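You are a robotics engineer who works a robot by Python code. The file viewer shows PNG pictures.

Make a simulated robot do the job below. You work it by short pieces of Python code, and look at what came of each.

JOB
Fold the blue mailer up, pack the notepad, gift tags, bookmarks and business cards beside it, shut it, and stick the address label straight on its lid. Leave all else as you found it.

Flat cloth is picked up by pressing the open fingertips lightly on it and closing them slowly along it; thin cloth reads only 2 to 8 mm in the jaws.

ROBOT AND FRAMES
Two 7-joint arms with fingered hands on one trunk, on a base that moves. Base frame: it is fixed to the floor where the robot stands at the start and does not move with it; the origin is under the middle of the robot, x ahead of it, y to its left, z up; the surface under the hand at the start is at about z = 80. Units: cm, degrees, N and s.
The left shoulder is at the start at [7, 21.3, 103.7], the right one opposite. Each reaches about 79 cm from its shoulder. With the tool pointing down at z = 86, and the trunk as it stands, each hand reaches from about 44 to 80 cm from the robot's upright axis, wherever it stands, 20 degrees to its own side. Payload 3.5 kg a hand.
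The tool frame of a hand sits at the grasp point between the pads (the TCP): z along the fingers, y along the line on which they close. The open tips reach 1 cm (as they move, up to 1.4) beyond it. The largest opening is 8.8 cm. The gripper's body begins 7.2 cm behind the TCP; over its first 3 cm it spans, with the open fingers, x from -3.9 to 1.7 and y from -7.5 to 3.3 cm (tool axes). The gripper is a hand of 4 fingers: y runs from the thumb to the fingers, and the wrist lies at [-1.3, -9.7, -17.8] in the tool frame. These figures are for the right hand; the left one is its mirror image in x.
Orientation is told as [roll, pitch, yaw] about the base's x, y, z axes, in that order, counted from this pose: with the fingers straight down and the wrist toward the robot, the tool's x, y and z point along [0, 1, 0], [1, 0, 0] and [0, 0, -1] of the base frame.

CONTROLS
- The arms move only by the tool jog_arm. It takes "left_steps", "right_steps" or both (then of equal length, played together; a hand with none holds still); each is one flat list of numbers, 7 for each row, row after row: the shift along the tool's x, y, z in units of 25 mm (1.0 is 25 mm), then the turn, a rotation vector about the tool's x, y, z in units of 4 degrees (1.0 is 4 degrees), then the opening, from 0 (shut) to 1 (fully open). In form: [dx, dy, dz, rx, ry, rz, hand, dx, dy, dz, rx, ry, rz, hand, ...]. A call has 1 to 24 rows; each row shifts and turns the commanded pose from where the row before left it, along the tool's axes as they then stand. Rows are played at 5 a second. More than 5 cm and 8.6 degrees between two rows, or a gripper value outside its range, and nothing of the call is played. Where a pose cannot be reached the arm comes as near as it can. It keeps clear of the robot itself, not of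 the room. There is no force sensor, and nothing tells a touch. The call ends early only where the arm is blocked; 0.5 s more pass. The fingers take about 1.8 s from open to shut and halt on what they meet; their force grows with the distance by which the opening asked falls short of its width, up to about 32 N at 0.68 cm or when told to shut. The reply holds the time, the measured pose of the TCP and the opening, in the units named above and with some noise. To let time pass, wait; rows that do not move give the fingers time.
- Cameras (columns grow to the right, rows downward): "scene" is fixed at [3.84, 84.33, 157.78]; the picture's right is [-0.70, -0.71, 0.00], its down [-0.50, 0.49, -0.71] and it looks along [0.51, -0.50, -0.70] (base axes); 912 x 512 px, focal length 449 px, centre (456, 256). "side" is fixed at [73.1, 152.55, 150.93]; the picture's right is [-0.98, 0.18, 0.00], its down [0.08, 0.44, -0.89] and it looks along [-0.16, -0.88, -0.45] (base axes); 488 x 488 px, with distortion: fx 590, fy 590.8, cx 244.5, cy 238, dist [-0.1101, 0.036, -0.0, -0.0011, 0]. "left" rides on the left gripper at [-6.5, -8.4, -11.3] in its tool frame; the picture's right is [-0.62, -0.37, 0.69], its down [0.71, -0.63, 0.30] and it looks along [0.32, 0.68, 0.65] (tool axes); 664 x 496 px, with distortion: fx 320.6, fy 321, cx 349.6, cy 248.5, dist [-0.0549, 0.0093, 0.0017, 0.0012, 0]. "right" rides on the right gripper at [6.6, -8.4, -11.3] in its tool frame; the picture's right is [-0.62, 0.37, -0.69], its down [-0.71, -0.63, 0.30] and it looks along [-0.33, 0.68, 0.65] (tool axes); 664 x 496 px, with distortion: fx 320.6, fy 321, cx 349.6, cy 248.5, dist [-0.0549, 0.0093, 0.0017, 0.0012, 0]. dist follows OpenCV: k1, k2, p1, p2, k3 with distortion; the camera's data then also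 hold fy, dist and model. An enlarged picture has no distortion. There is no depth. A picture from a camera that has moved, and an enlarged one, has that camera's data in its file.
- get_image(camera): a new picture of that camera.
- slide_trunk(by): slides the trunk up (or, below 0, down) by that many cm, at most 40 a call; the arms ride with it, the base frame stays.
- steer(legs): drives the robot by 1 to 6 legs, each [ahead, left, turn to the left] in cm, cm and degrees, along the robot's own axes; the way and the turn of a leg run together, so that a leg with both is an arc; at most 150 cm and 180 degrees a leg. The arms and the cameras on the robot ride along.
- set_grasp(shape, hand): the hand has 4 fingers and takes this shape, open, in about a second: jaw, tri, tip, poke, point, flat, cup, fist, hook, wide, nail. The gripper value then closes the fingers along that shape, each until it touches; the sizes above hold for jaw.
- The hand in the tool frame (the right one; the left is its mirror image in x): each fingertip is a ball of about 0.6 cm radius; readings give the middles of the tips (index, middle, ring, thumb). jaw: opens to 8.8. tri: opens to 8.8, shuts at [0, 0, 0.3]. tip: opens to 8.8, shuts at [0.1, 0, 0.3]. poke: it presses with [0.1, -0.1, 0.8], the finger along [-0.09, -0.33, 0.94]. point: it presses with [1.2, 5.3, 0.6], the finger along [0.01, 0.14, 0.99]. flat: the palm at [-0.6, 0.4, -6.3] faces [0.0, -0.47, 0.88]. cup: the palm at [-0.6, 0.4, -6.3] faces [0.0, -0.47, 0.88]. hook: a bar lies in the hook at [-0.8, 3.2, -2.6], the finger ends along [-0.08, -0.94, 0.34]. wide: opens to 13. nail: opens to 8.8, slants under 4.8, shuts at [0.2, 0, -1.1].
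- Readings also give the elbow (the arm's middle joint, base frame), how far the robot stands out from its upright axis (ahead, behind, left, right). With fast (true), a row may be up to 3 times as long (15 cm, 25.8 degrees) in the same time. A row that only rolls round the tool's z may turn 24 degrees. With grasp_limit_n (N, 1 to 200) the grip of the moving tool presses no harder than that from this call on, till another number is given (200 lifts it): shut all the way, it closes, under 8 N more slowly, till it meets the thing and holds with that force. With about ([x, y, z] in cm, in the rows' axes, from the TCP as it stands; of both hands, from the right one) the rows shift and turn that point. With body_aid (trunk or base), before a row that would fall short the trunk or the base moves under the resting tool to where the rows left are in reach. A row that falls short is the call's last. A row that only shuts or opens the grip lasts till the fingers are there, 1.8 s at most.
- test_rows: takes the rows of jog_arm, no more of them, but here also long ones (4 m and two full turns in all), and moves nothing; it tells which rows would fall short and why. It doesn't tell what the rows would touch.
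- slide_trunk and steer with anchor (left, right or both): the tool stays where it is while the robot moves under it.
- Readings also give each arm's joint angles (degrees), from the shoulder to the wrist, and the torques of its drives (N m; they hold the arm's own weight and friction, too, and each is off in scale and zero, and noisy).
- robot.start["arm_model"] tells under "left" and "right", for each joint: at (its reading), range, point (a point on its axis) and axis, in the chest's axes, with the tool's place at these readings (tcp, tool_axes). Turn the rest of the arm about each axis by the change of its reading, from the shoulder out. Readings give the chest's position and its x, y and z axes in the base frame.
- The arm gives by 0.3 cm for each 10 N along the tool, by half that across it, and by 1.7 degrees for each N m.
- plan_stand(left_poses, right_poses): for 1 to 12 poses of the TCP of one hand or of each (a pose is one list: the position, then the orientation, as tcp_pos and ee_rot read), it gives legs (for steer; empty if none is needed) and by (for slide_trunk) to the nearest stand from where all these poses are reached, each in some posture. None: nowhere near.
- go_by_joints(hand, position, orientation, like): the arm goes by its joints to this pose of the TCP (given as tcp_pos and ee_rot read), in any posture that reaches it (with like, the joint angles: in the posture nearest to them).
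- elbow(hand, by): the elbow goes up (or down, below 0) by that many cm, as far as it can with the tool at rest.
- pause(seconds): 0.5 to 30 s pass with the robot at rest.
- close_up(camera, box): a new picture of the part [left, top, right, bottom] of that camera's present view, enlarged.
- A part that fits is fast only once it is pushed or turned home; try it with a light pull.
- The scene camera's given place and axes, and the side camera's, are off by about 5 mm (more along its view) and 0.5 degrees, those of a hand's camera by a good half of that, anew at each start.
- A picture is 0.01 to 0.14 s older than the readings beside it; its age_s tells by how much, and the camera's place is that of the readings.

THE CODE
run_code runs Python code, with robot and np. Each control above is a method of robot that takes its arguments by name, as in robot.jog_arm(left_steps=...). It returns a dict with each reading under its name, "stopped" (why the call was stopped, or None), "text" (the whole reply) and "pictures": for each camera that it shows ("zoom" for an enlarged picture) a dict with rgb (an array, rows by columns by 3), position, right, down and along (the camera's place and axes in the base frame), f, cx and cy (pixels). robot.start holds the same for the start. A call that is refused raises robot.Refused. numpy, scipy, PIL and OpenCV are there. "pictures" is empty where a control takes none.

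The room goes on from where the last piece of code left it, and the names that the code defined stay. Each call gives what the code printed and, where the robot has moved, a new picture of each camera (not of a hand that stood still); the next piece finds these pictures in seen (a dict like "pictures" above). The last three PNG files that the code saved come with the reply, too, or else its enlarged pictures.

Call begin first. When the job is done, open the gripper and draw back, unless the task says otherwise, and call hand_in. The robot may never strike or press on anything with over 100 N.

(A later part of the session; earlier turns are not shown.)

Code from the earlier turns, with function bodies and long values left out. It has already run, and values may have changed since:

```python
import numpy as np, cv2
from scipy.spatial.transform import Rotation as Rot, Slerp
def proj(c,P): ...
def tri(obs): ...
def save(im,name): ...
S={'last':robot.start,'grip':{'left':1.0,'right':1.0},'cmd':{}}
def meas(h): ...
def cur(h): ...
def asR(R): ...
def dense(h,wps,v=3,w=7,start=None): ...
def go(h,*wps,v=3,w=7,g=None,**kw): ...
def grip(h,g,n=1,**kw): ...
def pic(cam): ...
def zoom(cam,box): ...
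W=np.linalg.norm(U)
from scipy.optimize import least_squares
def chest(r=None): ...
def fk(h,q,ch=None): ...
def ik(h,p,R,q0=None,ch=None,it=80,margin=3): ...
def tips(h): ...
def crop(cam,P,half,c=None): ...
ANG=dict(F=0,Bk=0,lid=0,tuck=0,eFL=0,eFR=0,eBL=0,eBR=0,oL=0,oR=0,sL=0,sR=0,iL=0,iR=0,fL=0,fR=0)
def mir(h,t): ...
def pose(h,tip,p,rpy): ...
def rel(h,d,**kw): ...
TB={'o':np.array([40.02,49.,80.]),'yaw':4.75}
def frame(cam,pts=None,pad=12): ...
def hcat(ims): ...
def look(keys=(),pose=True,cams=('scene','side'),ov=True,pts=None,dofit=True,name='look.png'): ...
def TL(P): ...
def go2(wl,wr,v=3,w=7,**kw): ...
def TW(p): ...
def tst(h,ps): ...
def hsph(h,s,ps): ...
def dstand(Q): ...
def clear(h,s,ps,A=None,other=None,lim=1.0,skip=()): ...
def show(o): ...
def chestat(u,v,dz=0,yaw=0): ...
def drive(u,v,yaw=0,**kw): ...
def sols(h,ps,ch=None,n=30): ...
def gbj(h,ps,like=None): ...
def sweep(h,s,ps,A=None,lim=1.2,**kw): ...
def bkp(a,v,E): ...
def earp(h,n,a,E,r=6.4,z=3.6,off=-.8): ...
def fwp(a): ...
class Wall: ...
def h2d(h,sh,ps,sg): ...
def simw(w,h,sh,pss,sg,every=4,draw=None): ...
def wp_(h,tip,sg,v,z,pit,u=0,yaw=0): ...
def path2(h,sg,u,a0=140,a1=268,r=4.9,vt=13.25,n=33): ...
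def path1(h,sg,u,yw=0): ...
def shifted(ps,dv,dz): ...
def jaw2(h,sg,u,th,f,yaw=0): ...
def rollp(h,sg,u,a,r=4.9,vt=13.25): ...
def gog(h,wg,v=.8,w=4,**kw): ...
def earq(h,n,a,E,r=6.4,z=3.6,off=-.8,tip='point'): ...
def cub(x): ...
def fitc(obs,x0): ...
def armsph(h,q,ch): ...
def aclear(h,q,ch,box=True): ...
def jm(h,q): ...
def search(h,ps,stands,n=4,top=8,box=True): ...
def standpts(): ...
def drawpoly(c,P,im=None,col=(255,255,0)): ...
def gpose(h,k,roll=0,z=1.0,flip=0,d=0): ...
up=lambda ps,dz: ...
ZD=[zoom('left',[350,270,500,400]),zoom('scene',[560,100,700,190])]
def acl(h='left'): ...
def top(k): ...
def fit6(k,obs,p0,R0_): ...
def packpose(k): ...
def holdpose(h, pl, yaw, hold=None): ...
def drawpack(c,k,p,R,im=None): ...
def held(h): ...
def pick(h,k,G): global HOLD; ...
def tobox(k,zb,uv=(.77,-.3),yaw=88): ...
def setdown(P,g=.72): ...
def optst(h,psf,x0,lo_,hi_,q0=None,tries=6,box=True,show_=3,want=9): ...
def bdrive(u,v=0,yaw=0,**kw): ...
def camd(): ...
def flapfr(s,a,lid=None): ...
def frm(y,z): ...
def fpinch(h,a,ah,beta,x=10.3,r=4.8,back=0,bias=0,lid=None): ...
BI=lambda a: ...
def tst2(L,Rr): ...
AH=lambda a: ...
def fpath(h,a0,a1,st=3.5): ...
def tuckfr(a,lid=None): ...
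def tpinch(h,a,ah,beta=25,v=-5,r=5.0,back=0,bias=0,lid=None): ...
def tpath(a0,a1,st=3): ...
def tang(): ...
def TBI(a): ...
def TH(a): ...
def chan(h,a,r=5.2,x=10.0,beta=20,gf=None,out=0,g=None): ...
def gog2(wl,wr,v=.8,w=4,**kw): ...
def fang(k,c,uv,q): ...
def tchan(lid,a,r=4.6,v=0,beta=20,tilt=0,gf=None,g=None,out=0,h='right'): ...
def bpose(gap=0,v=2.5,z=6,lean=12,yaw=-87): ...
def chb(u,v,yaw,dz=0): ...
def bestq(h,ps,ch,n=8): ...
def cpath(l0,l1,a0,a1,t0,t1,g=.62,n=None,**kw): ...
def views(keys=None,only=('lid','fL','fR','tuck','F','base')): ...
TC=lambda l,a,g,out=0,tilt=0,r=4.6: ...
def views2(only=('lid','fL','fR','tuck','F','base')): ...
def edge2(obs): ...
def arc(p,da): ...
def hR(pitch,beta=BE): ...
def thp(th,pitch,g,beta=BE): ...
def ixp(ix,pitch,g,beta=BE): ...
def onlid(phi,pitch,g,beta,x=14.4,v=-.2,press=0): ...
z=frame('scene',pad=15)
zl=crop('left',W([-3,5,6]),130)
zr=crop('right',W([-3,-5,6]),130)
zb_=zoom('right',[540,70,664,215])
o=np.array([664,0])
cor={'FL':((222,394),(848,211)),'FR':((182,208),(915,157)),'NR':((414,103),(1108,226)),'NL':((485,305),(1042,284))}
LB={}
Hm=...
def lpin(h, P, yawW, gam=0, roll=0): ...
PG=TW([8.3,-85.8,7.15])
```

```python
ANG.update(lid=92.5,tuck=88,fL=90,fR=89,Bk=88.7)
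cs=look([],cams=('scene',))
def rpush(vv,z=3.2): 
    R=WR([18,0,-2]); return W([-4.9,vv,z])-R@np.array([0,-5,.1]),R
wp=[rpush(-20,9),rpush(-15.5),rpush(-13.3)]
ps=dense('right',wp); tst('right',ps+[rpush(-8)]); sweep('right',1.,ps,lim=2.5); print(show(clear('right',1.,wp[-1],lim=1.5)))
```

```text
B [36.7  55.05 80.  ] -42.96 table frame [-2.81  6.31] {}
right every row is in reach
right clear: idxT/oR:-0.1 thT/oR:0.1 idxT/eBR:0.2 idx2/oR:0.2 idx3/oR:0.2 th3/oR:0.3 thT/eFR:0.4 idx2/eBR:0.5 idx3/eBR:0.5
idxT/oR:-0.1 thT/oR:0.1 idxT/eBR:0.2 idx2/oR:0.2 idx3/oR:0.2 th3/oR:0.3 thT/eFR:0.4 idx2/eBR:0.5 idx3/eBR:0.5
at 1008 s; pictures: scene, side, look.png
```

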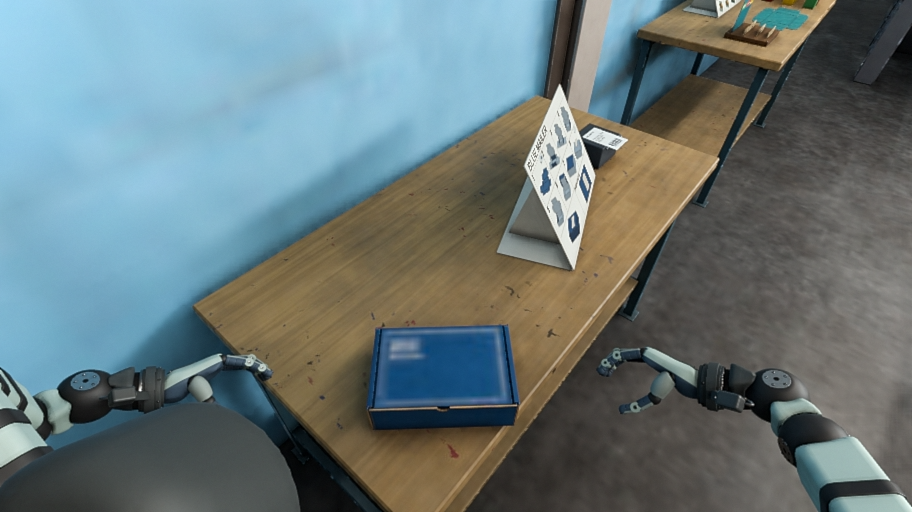

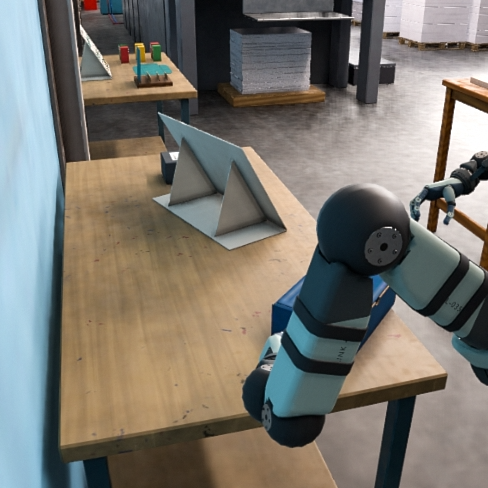

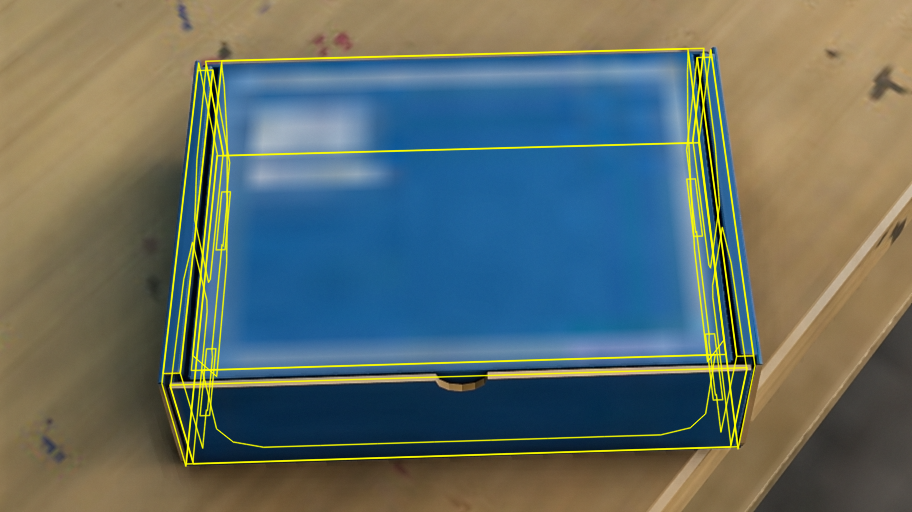

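```python
go('right',wp[0],v=2.5,w=6,g=1.,quiet=True); go('right',wp[1],v=1.5,quiet=True); go('right',wp[2],rpush(-8.2),v=.5)
go('right',rpush(-12),rpush(-20,14),v=1.5,quiet=True)
B['o']=W([0,5,0]); cs=look([],cams=('scene',))
```

```text
R [ 0.02 -8.66  3.37] [17.6  0.2 -2.5] w 8.08 err [-0.07 -0.26  0.07] 0.7 idx [ 5.02 -8.35  3.28] th [-4.99 -8.4   3.29] J [122, 17, 36, 102, 13, 6, -17]
B [40.1  58.46 80.  ] -43.38 table frame [0.87 9.42] {}
at 1018 s; pictures: scene, right, side, look.png
```

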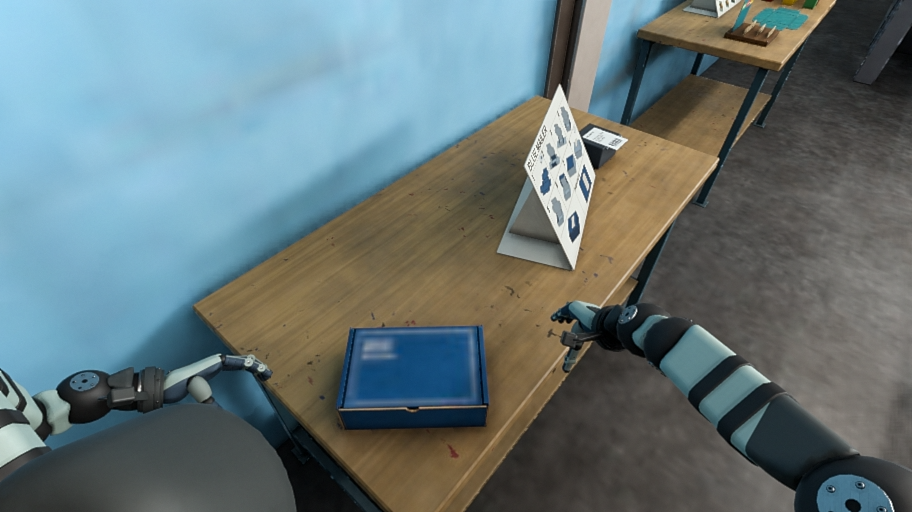

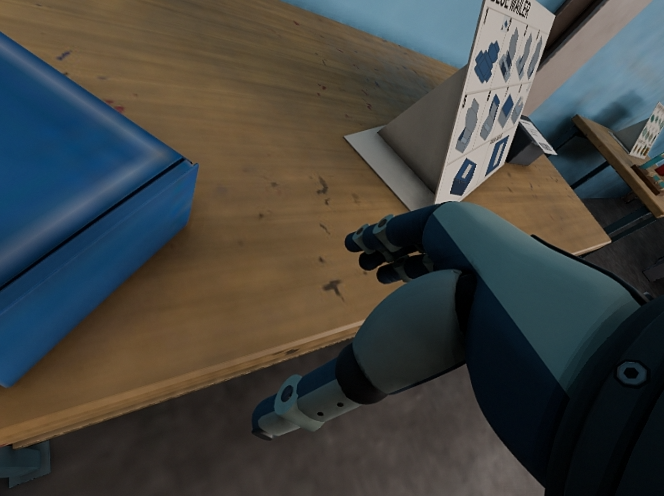

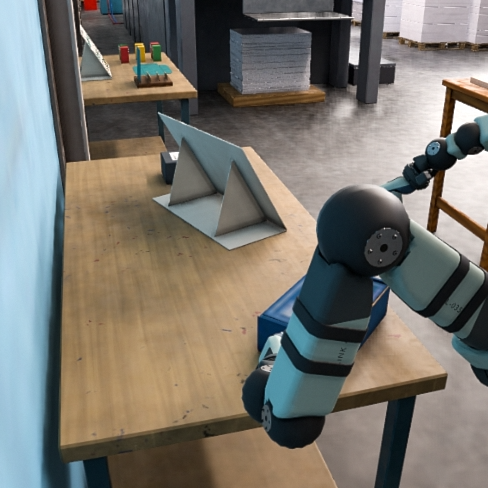

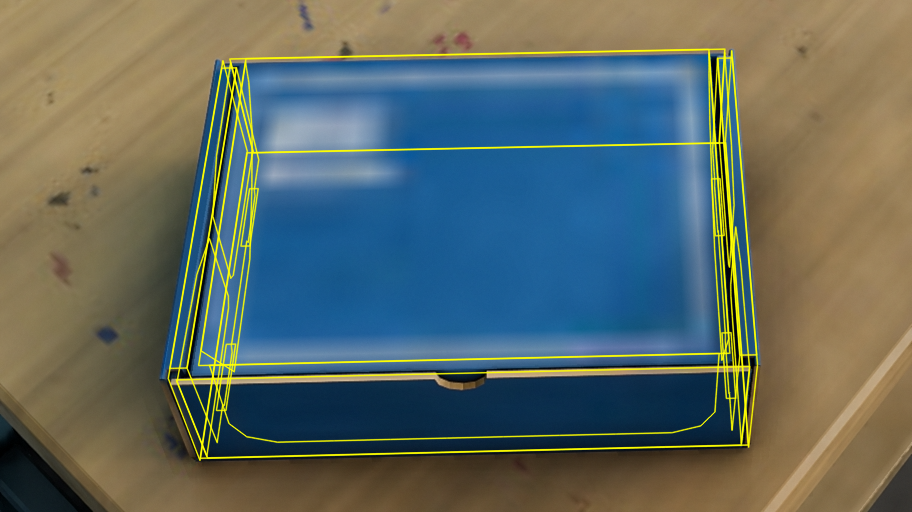

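```python
def rpose(h,p,rpy):
    x,y,hd=S['last']['robot x, y, heading']; Rz=Rot.from_euler('z',hd,degrees=True).as_matrix(); return np.array([x,y,80])+Rz@np.array(p,float),Rz@asR(rpy)
wl=[(cur('left')[0]+[0,0,8],cur('left')[1]),rpose('left',[47,27,33],[-15,-15,-25])]; wr=[rpose('right',[50,-20,22],[10,-5,15]),rpose('right',[47,-24,30],[15,-15,25])]
tst2(dense('left',wl),dense('right',wr)[:1]*len(dense('left',wl))); tst('right',dense('right',wr))
go2(wl,wr,v=2.5,w=6)
print(S['last']['stands out'])
drive(-60,52,-50); drive(-62,-50,-27); print(TL(cur('left')[0]),TL(cur('right')[0]))
```

```text
every row is in reach
left fingertips at the last pose, as now bent (base frame): [[53.2, 65.8, 113.9], [54.5, 65.8, 113.6], [55.9, 65.7, 113.4], [53.2, 73.8, 111.6]]
right fingertips at the last pose, as now bent (base frame): [[24.8, 37.9, 96.0], [23.8, 37.0, 95.5], [22.8, 36.0, 95.4], [17.4, 44.8, 95.8]]
right every row is in reach
L [ 2.03 17.38 33.02] [-15.3 -15.3 -43. ] w 7.2 err [-0.23 -0.29  0.02] 0.5 idx [ 4.57 14.23 33.95] th [-0.95 20.1  31.66] J [168, 6, -44, 102, -71, -26, -8]
R [-14.01 -30.7   30.3 ] [ 15.  -14.7   6.1] w 8.19 err [-0.16  0.01  0.3 ] 0.6 idx [ -9.25 -29.67  31.47] th [-18.83 -31.22  28.91] J [171, 64, 37, 112, 42, -27, -49]
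[53.4, 26.5, 46.8, 54.7]
drive None  [-60.64  51.9 ] -49.9
drive None  [-62.16 -49.76] -26.9
[ -8.07 -47.11  33.07] [-31.17 -92.4   30.21]
at 1033 s; pictures: scene, right, left, side
```

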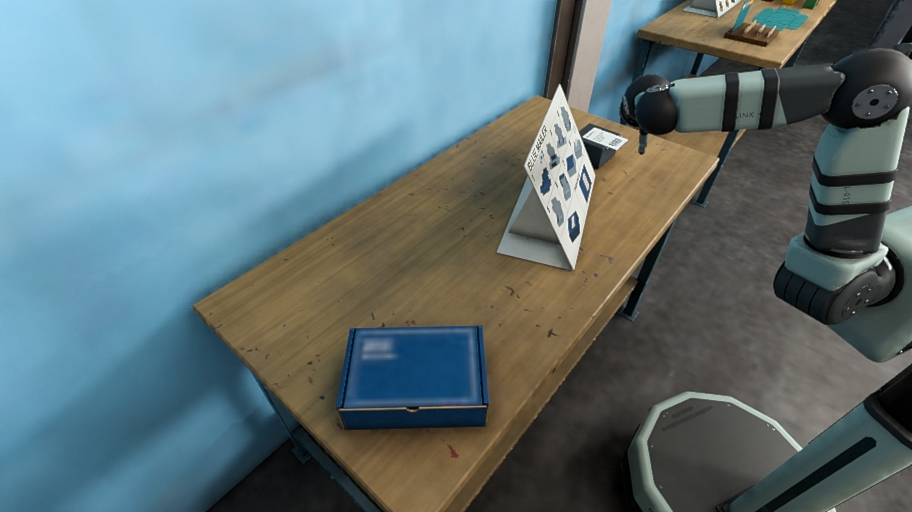

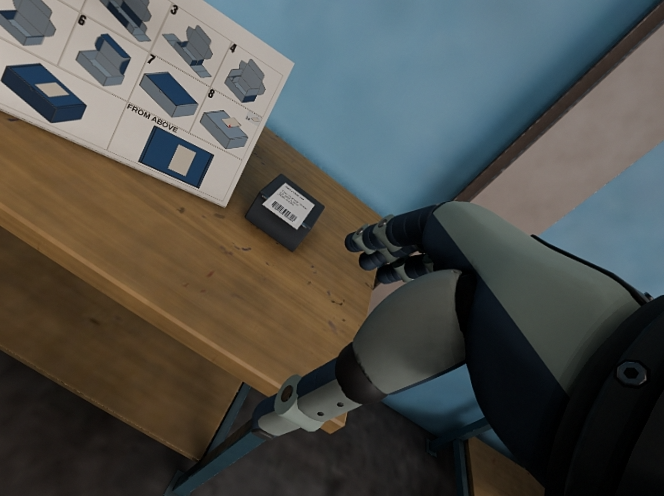

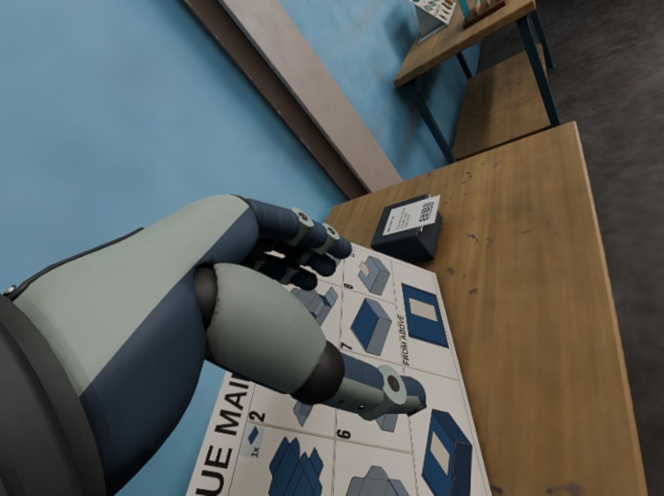

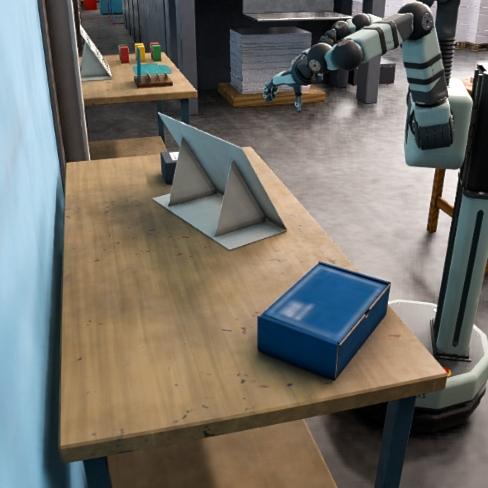

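```python
G=lpin('right',PG,TB['yaw']-.3)
chF=chestat(-47,-50,chest()[0][2]-103.8,-27)
ss=sols('right',G,chF,16)
for s_ in ss[:6]: print(s_.round().astype(int).tolist(),aclear('right',s_,chF,False))
pre=lpin('right',TW([-14,-88,26]),TB['yaw'],10)
q1,e=ik('right',*pre,[110,40,40,105,0,25,115]); print(q1.round(),e)
q0=np.array(S['last']['right_joint angles'])
for t in np.linspace(0,1,9):
    qq=q0+(q1-q0)*t; p,R,_,_=fk('right',qq); n,Q,r=hsph('right',.3,(p,R)); print(TL(p).round(),(TL(Q)[:,2]-r).min().round(1),(dstand(Q)-r).min().round(1))
```

```text
[91, 35, 77, 95, 29, 26, 111] {'stand': (21.0, 'j6'), 'wall': (58.3, 'j6'), 'table': (12.3, 'j6'), 'disp': (14.2, 'j6')}
[98, 33, 65, 95, 24, 24, 117] {'stand': (21.0, 'j6'), 'wall': (58.3, 'j6'), 'table': (12.3, 'j6'), 'disp': (14.2, 'j6')}
[107, 27, 50, 96, 16, 22, 126] {'stand': (21.0, 'j6'), 'wall': (58.3, 'j6'), 'table': (12.3, 'j6'), 'disp': (14.2, 'j6')}
[108, 27, 50, 96, 16, 22, 127] {'stand': (21.0, 'j6'), 'wall': (58.3, 'j6'), 'table': (12.3, 'j6'), 'disp': (14.2, 'j6')}
[110, 25, 46, 96, 14, 21, 129] {'stand': (21.0, 'j6'), 'wall': (58.3, 'j6'), 'table': (12.3, 'j6'), 'disp': (14.2, 'j6')}
[117, 17, 32, 96, 4, 20, 139] {'stand': (21.0, 'j6'), 'wall': (58.3, 'j6'), 'table': (12.3, 'j6'), 'disp': (14.2, 'j6')}
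[142.  34.  50. 104.  39. -10. 139.] 0.02
[-31. -92.  30.] 29.0 50.1
[-30. -91.  31.] 29.1 48.5
[-27. -91.  31.] 28.6 46.7
[-25. -90.  31.] 28.0 44.7
[-22. -90.  31.] 27.4 42.7
[-20. -90.  30.] 26.6 40.5
[-18. -89.  29.] 25.4 38.1
[-16. -89.  28.] 23.9 35.5
[-14. -88.  26.] 22.1 32.8
at 1033 s; pictures: none, as the robot has not moved
```

```python
gbj('right',pre,like=q1)
drive(-48,-50,-27,anchor='both'); acl('right'); acl('left')
back=lambda ps,d:(ps[0]-ps[1][:,2]*d,ps[1])
ps=dense('right',[up(back(G,10),5),back(G,6),G]); tst('right',ps); sweep('right',.3,ps,lim=4)
go('right',up(back(G,10),5),back(G,6),v=2,w=4,g=.3)
LP=np.array([LB[k] for k in('FL','FR','NR','NL')])
cr=pic('right'); zl=crop('left',PG,60); save(hcat([drawpoly(c,LP) for c in (cr,zl)]),'a.png')
```

```text
gbj None 
R [ 62.57 -76.56  26.05] [   0.4   79.9 -131.5] w 8.19 err [0. 0. 0.] 0.0 idx [ 62.5  -77.36  21.11] th [ 63.21 -75.8   30.99] J [142, 35, 52, 104, 40, -9, 138]
drive None cut short: leg 1 [-56.39 -49.63] -27.1
arm [150, 43, 49, 117, 43, -8, 140] {} chest z 106.84
arm [170, -5, -54, 115, -81, -23, -11] {} chest z 106.84
right every row is in reach
right clear: mid1/table:2.7 mid2/table:2.7 palm/table:3.2 idx1/table:3.2 idx2/table:3.2 ring1/table:3.2 ring2/table:3.2 mid3/table:3.7 idx3/table:3.9
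R [ 71.82 -62.43   7.06] [133.9  89.8   1.9] w 2.67 err [ 0.1   0.32 -0.04] 0.2 idx [ 72.49 -62.57   5.13] th [ 71.95 -62.28   9.1 ] J [108, 20, 47, 87, 14, 17, 130]
at 1043 s; pictures: scene, right, side, a.png
```

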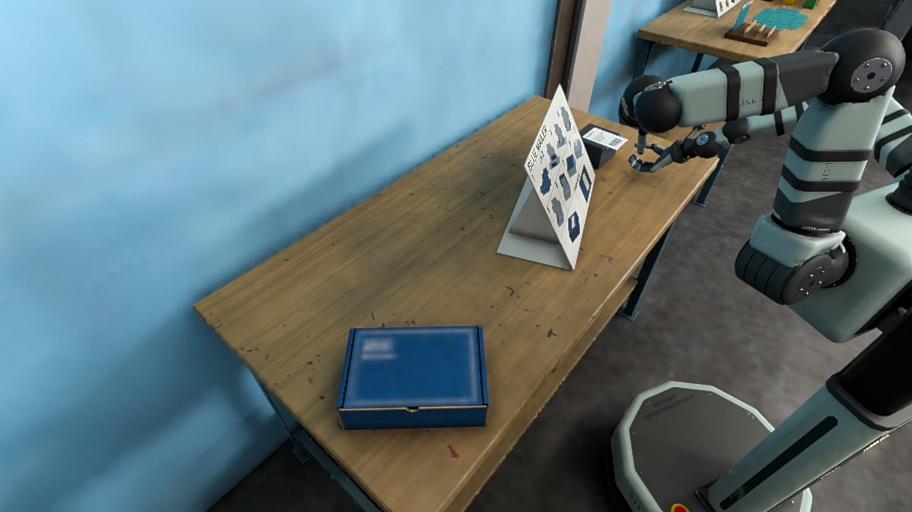

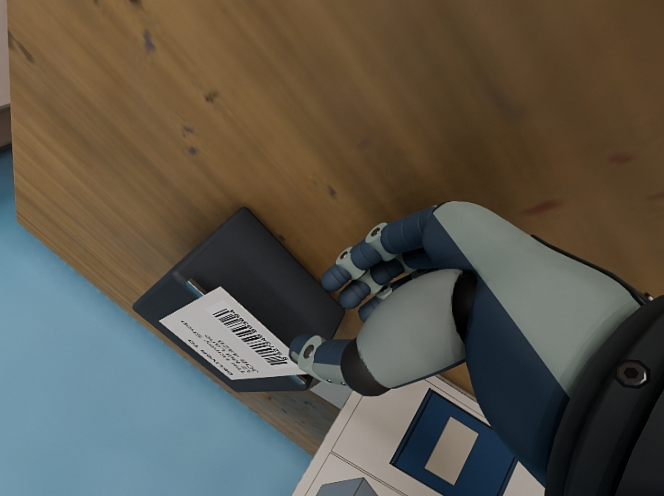

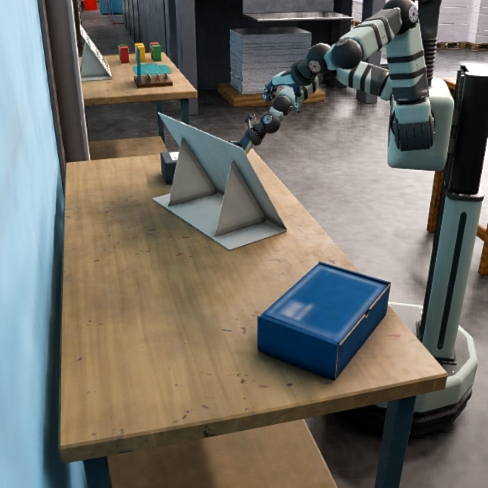

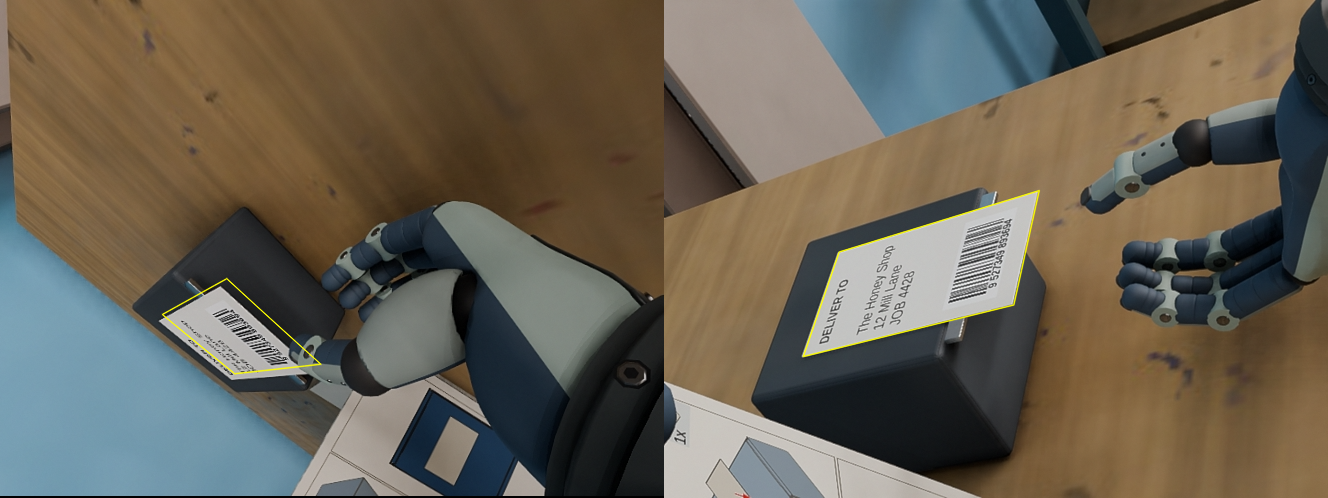

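```python
def dtips(c,h,im=None):
    im=c['rgb'].copy() if im is None else im
    for t in tips(h):
        u,v=proj(c,t)[0]; r=.6*c['f']/((t-c['position'])@np.array(c['along'])); cv2.circle(im,(int(round(u*16)),int(round(v*16))),int(r*16),(255,0,0),1,cv2.LINE_AA,4)
    return im
zs=zoom('scene',[575,115,675,185]); zr=zoom('right',[130,220,400,420]); zl=crop('left',PG,60)
save(hcat([dtips(c,'right',drawpoly(c,LP)) for c in (zr,zl)]),'a.png'); save(dtips(zs,'right',drawpoly(zs,LP)),'b.png')
print(TL(tips('right')))
```

```text
[[  2.65 -86.32   5.13]
 [  2.58 -84.84   5.11]
 [  2.27 -83.5    5.13]
 [  2.51 -85.72   9.1 ]]
at 1043 s; pictures: a.png, b.png
```

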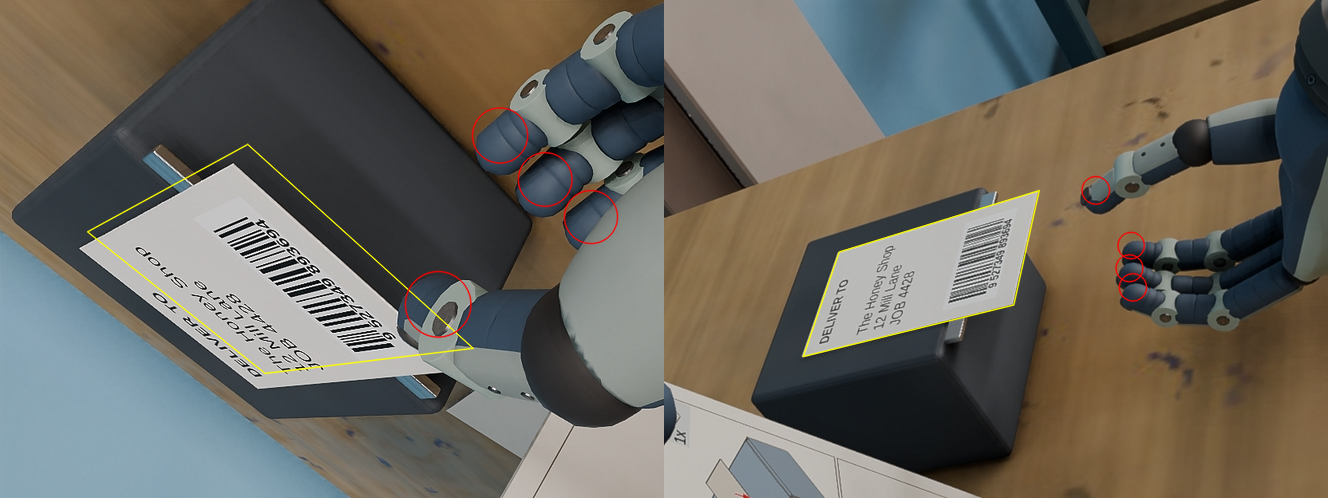

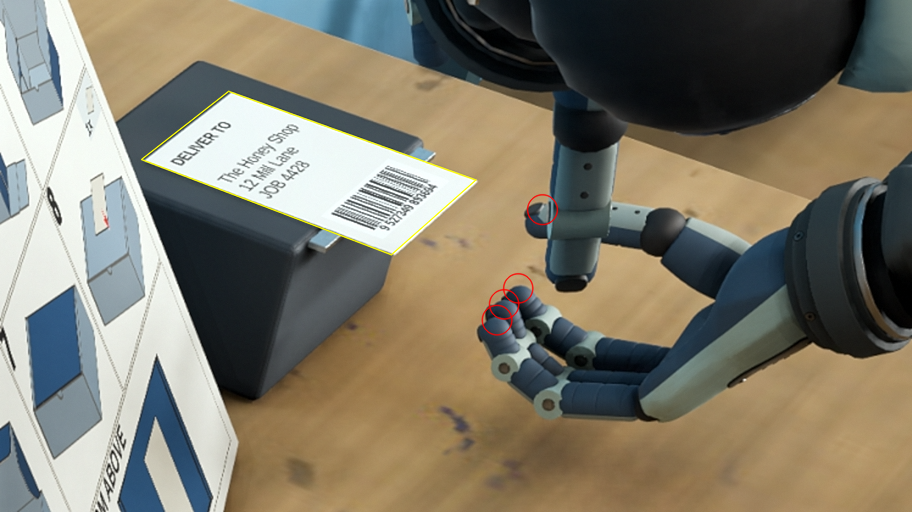

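```python
obs=[(LB['NR'],(233,164)),(LB['FR'],(79,248)),(LB['FL'],(258,389))]
def res(x):
    c=dict(zr); c['position']=np.array(zr['position'])+x; return np.r_[np.concatenate([proj(c,P)[0]-uv for P,uv in obs]),x*3]
o=least_squares(res,np.zeros(3)); print(TL(o.x+TB['o']),o.fun.round(1))
OFF=np.array([0,0,.52])
G=lpin('right',TW([8.25,-85.9,7.15])+OFF,TB['yaw']-.3)
go('right',back(G,4),back(G,.8),v=.8)
zr=zoom('right',[180,200,450,420]); zl=crop('left',PG,45); zs=zoom('scene',[575,115,675,185])
save(hcat([zr['rgb'],zl['rgb']]),'a.png'); save(zs['rgb'],'b.png'); print(TL(tips('right')))
```

```text
[-0.13 -0.13 -0.49] [ 1.9  1.3 -1.8 -1.2 -1.  -0.9 -0.4 -0.4 -1.5]
R [ 75.07 -58.54   7.48] [131.8  89.9  -0.1] w 2.67 err [-0.17  0.47 -0.14] 0.3 idx [ 75.74 -58.68   5.55] th [ 75.21 -58.39   9.52] J [104, 12, 48, 70, 14, 8, 130]
[[  7.72 -86.15   5.55]
 [  7.64 -84.67   5.53]
 [  7.33 -83.33   5.56]
 [  7.59 -85.55   9.52]]
at 1044 s; pictures: scene, right, side, a.png, b.png
```

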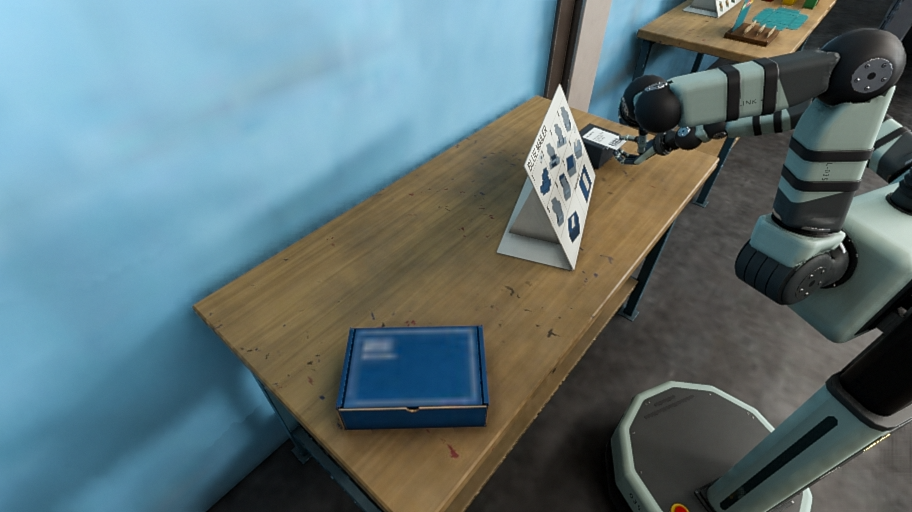

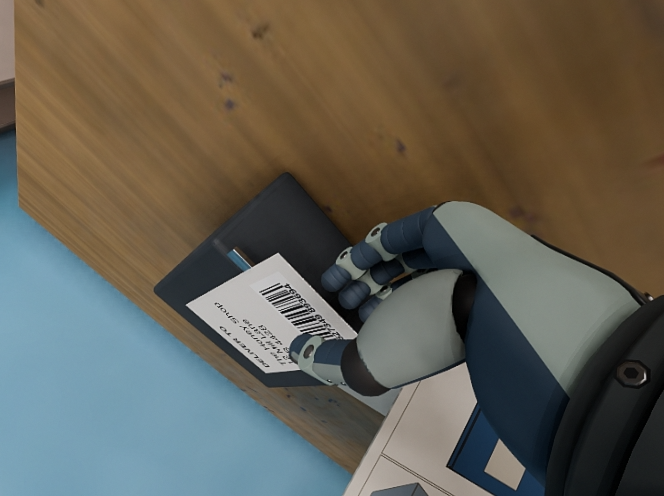

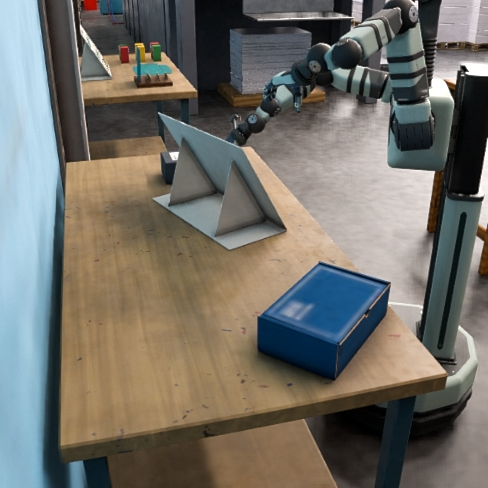

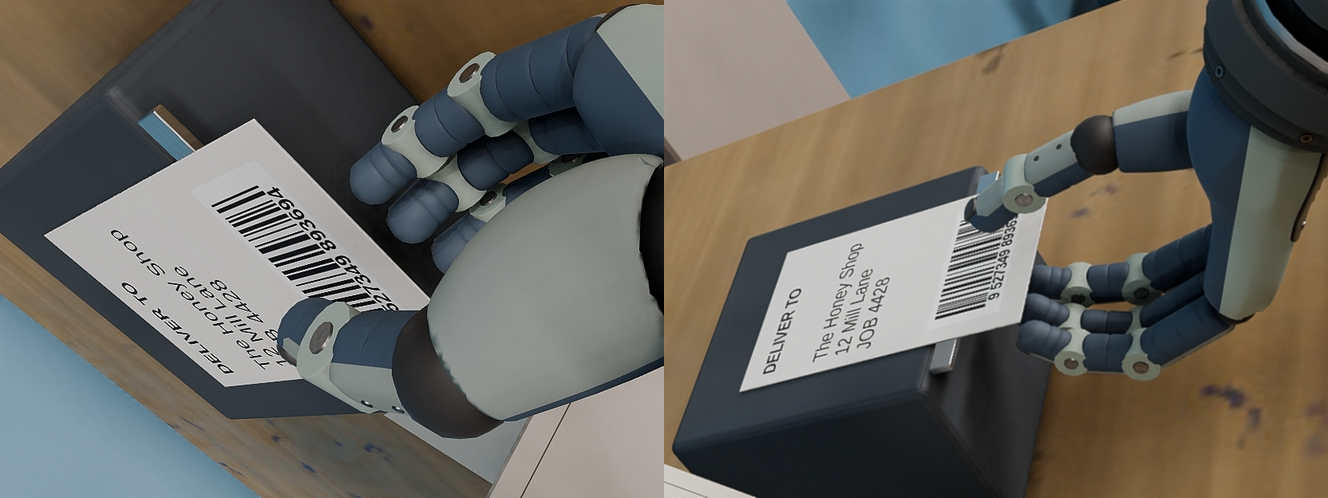

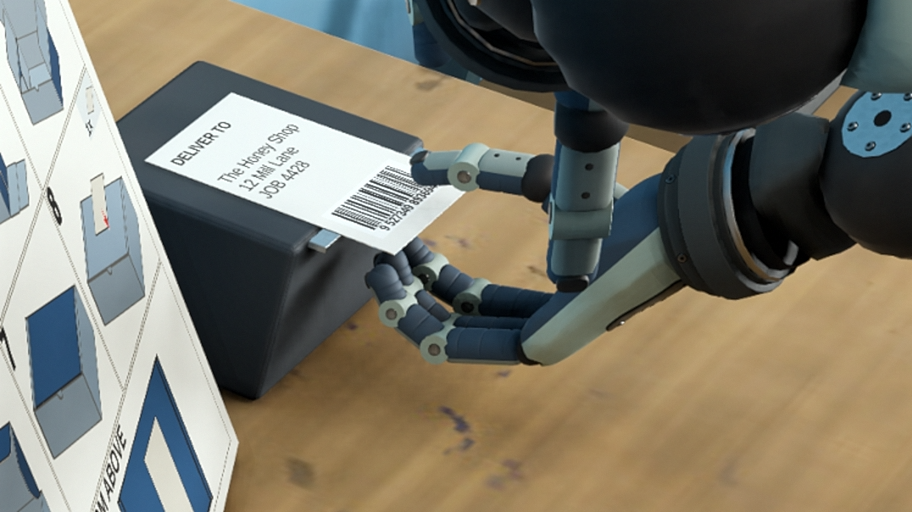

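```python
G1=(back(G,.28)[0]+TW([0,-.25,.1])-TW([0,0,0]),G[1])
go('right',G1,v=.3,quiet=True)
grip('right',.2,quiet=True); grip('right',.1); print(TL(tips('right')))
zl0=crop('left',PG,45)
grip('right',0,grasp_limit_n=12,quiet=True); grip('right',0,n=3); print(TL(tips('right')))
zr=zoom('right',[180,200,450,420]); zl=crop('left',PG,45); zs=zoom('scene',[575,115,675,185])
save(hcat([zr['rgb'],zl['rgb']]),'a.png'); save(hcat([zl0['rgb'],zs['rgb']]),'b.png')
```

```text
R [ 75.85 -58.51   7.63] [134.8  89.8   2.7] w 0.68 err [ 0.06  0.27 -0.09] 0.2 idx [ 76.55 -58.46   6.57] th [ 75.99 -58.29   8.66] J [103, 12, 48, 68, 14, 7, 130]
[[  8.43 -86.6    6.57]
 [  8.25 -85.15   6.55]
 [  7.88 -83.77   6.47]
 [  8.17 -86.07   8.66]]
R [ 75.83 -58.5    7.71] [131.8  89.8  -0.2] w 0.01 err [ 0.05  0.29 -0.01] 0.2 idx [ 76.32 -58.53   7.39] th [ 76.03 -58.45   8.17] J [103, 12, 48, 68, 14, 7, 130]
[[  8.22 -86.47   7.39]
 [  8.17 -85.12   7.35]
 [  8.04 -83.82   7.63]
 [  8.09 -86.2    8.17]]
at 1049 s; pictures: scene, right, side, a.png, b.png
```

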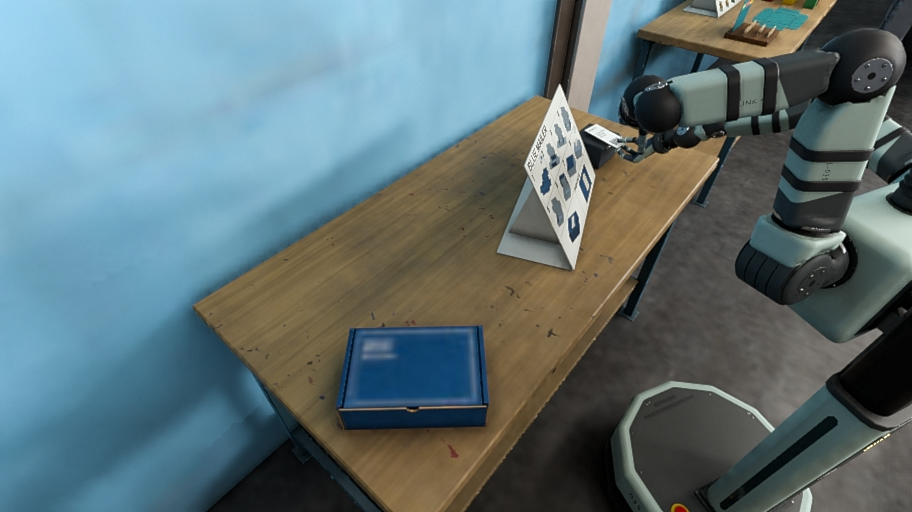

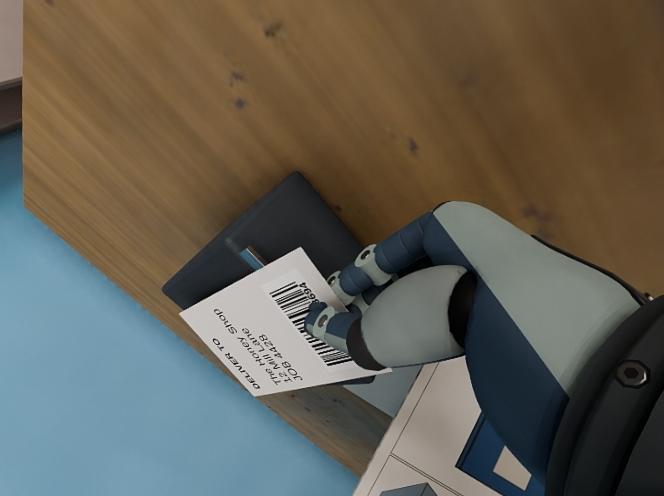

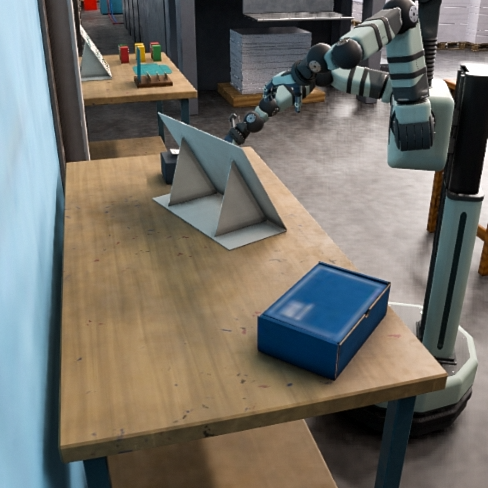

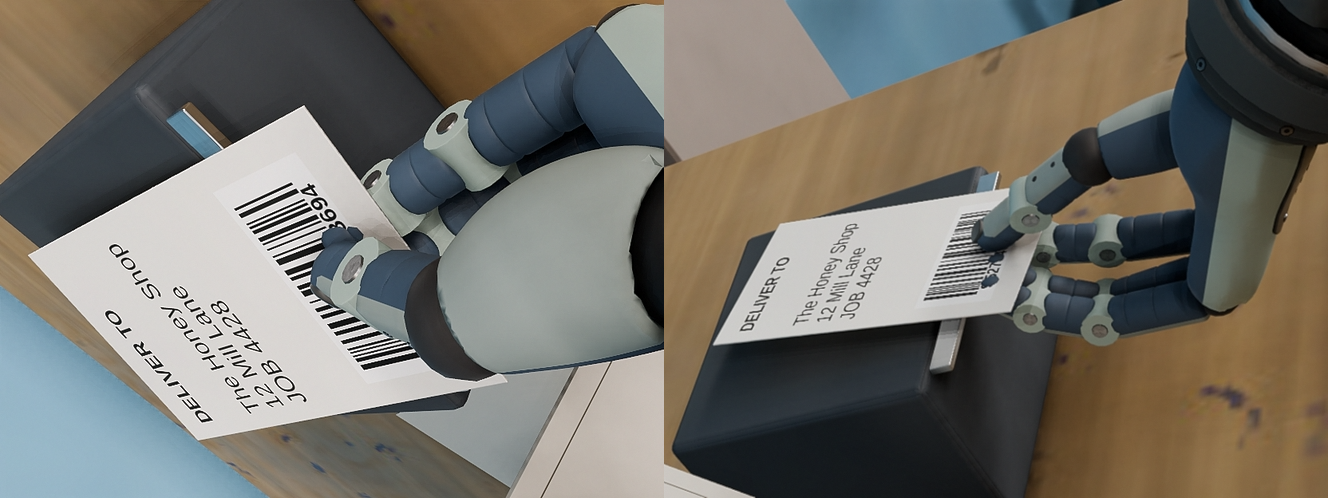

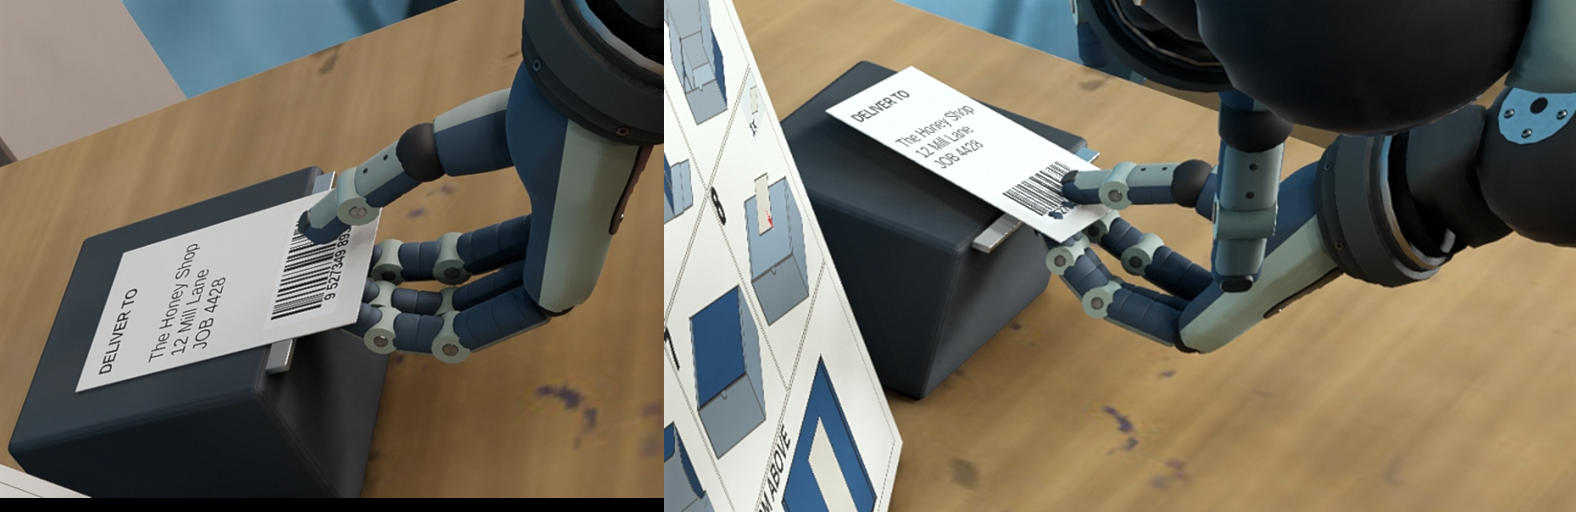

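```python
go('right',up(G1,2),up(back(G1,4),6),v=.6)
cr=pic('right'); zr=zoom('right',[150,220,420,420]); zl=crop('left',meas('right')[0]+[4,0,0],70); zs=crop('scene',meas('right')[0]+[2,0,0],35)
save(hcat([zr['rgb'],zl['rgb']]),'a.png'); save(zs['rgb'],'b.png')
```

```text
R [ 73.08 -61.34  13.59] [137.9  89.8   5.9] w 0.01 err [-0.02  0.42 -0.13] 0.2 idx [ 73.8  -61.57  13.33] th [ 73.28 -61.33  14.24] J [114, 19, 50, 84, 20, 10, 132]
at 1052 s; pictures: scene, right, side, a.png, b.png
```

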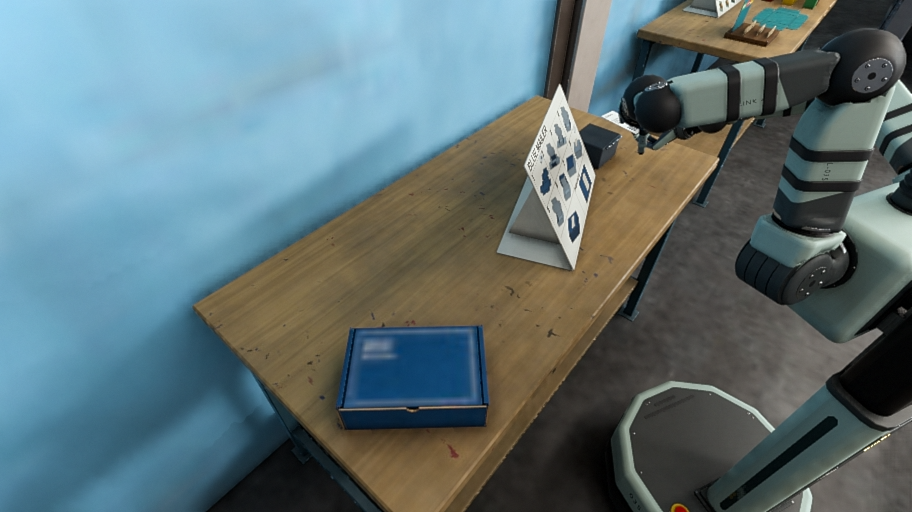

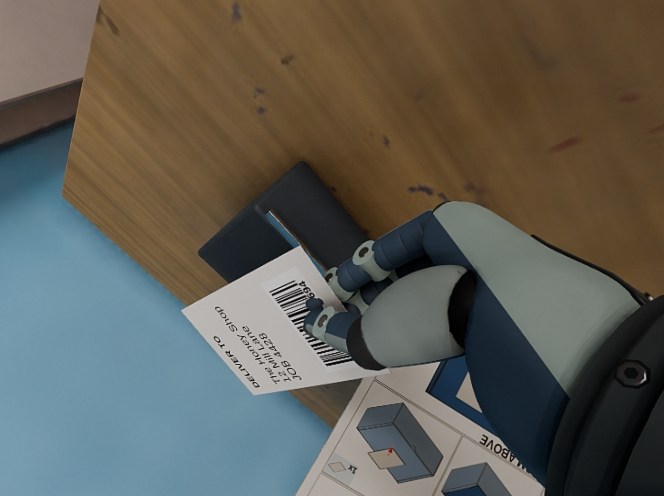

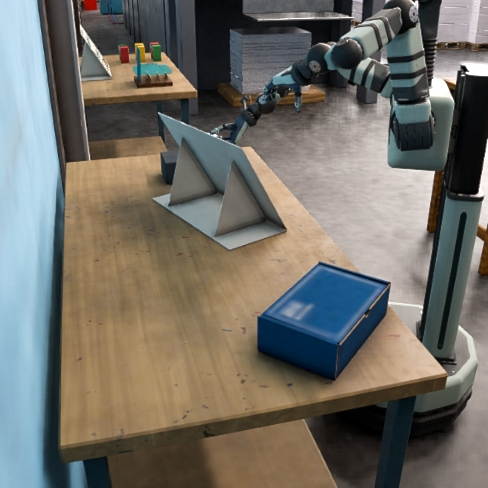

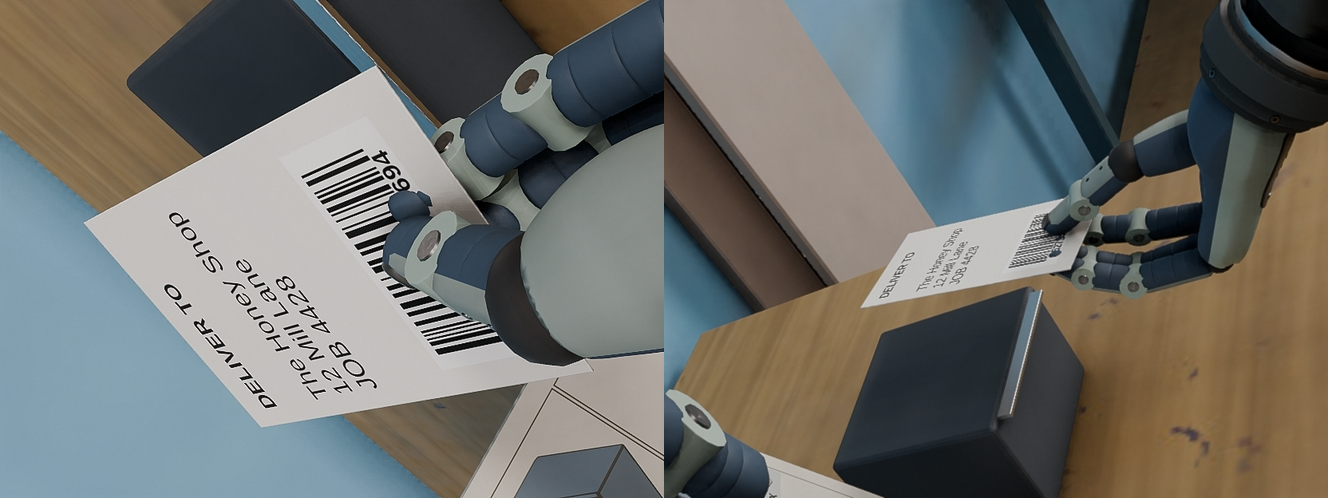

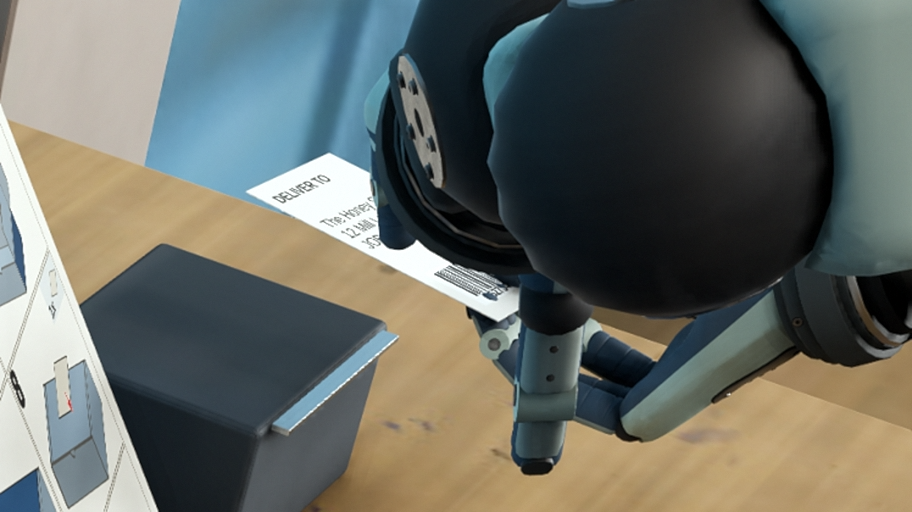

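```python
LL,LW=11.45,7.6
LC={'FL':(LL/2,LW/2,0),'FR':(LL/2,-LW/2,0),'NR':(-LL/2,-LW/2,0),'NL':(-LL/2,LW/2,0)}
def fitlab(obs,p0,R0_):
    def PR(x): return p0+x[:3],Rot.from_rotvec(x[3:],degrees=True).as_matrix()@R0_
    def res(x):
        p,R=PR(x); return np.concatenate([(proj(c,p+R@np.array(LC[k]))[0]-uv)/c['f']*np.linalg.norm(c['position']-p) for c,k,uv in obs])
    o=least_squares(res,np.zeros(6)); p,R=PR(o.x); print('label rms',np.sqrt((o.fun**2).mean()).round(3)); return p,R
ph,Rh=meas('right'); Rt=Rot.from_euler('z',TB['yaw'],degrees=True).as_matrix()
p,R=fitlab([(zr,'NR',(376,66)),(zr,'FR',(84,221)),(zr,'FL',(261,427)),(zr,'NL',(593,371))],ph+Rt@[4.5,0,.5],Rt)
print(TL(p),Rot.from_matrix(Rt.T@R).as_euler('xyz',degrees=True)); HOLD=(Rh.T@(p-ph),Rh.T@R); print((tips('right')-p)@R)
o=np.array([664,0])
p2,R2=fitlab([(zl,'FL',(861,308)-o),(zl,'FR',(907,233)-o),(zl,'NL',(1072,270)-o),(zs,'FL',(246,191)),(zs,'FR',(329,153)),(zs,'NL',(498,322))],p,R); print(TL(p2),Rot.from_matrix(Rt.T@R2).as_euler('xyz',degrees=True))
ZL=7.95
def labpose(gam,gap=0,du=0,dv=0,dyaw=0,roll=0,zfar=None):
    # far edge of the label over its place on the lid, label sloping down by gam
    Rl=BR_()@(Rot.from_euler('z',dyaw,degrees=True)*Rot.from_euler('y',gam,degrees=True)*Rot.from_euler('x',roll,degrees=True)).as_matrix()
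    far=W([LL/2+du,-1.95+dv,(zfar or ZL)+gap]); pc=far-Rl@[LL/2,0,0]; R=Rl@HOLD[1].T; return pc-R@HOLD[0],R
ANG.update(lid=93,Bk=89)
for gam in (10,14,18,22): print(gam,Lc(labpose(gam)[0]),show(clear('right',0.,labpose(gam),lim=2)))
```

```text
label rms 0.01
[  8.52 -85.77  14.48] [ 9.16 -6.68 -2.38]
[[-4.31 -1.12 -0.47]
 [-4.47  0.49 -0.59]
 [-4.6   1.93 -0.57]
 [-4.4  -0.45  0.35]]
label rms 0.128
[  8.18 -86.1   14.03] [ 8.73 -7.34 -2.43]
10 [-4.51 -2.36  9.46] ring1/F:-0.8 ring2/F:-0.8 mid2/lid:-0.8 mid1/F:-0.6 mid2/F:-0.6 ring2/lid:-0.6 ring2/tuck:-0.6 idx1/F:-0.5 idx2/F:-0.5
14 [-4.38 -2.36 10.17] mid1/F:-0.5 mid2/F:-0.5 ring1/F:-0.2 ring2/F:-0.2 mid1/lid:-0.0 mid2/lid:-0.0 mid1/tuck:-0.0 mid2/tuck:-0.0 idx1/F:0.2
18 [-4.2  -2.36 10.87] mid1/F:0.4 mid2/F:0.4 ring1/F:0.8 ring2/F:0.8 mid1/lid:0.9 mid2/lid:0.9 mid1/tuck:0.9 mid2/tuck:0.9 idx1/F:1.2
22 [-3.97 -2.36 11.56] mid1/F:1.3 mid2/F:1.3 ring1/F:1.7 ring2/F:1.7 mid1/lid:1.8 mid2/lid:1.8 mid1/tuck:1.8 mid2/tuck:1.8
at 1052 s; pictures: none, as the robot has not moved
```

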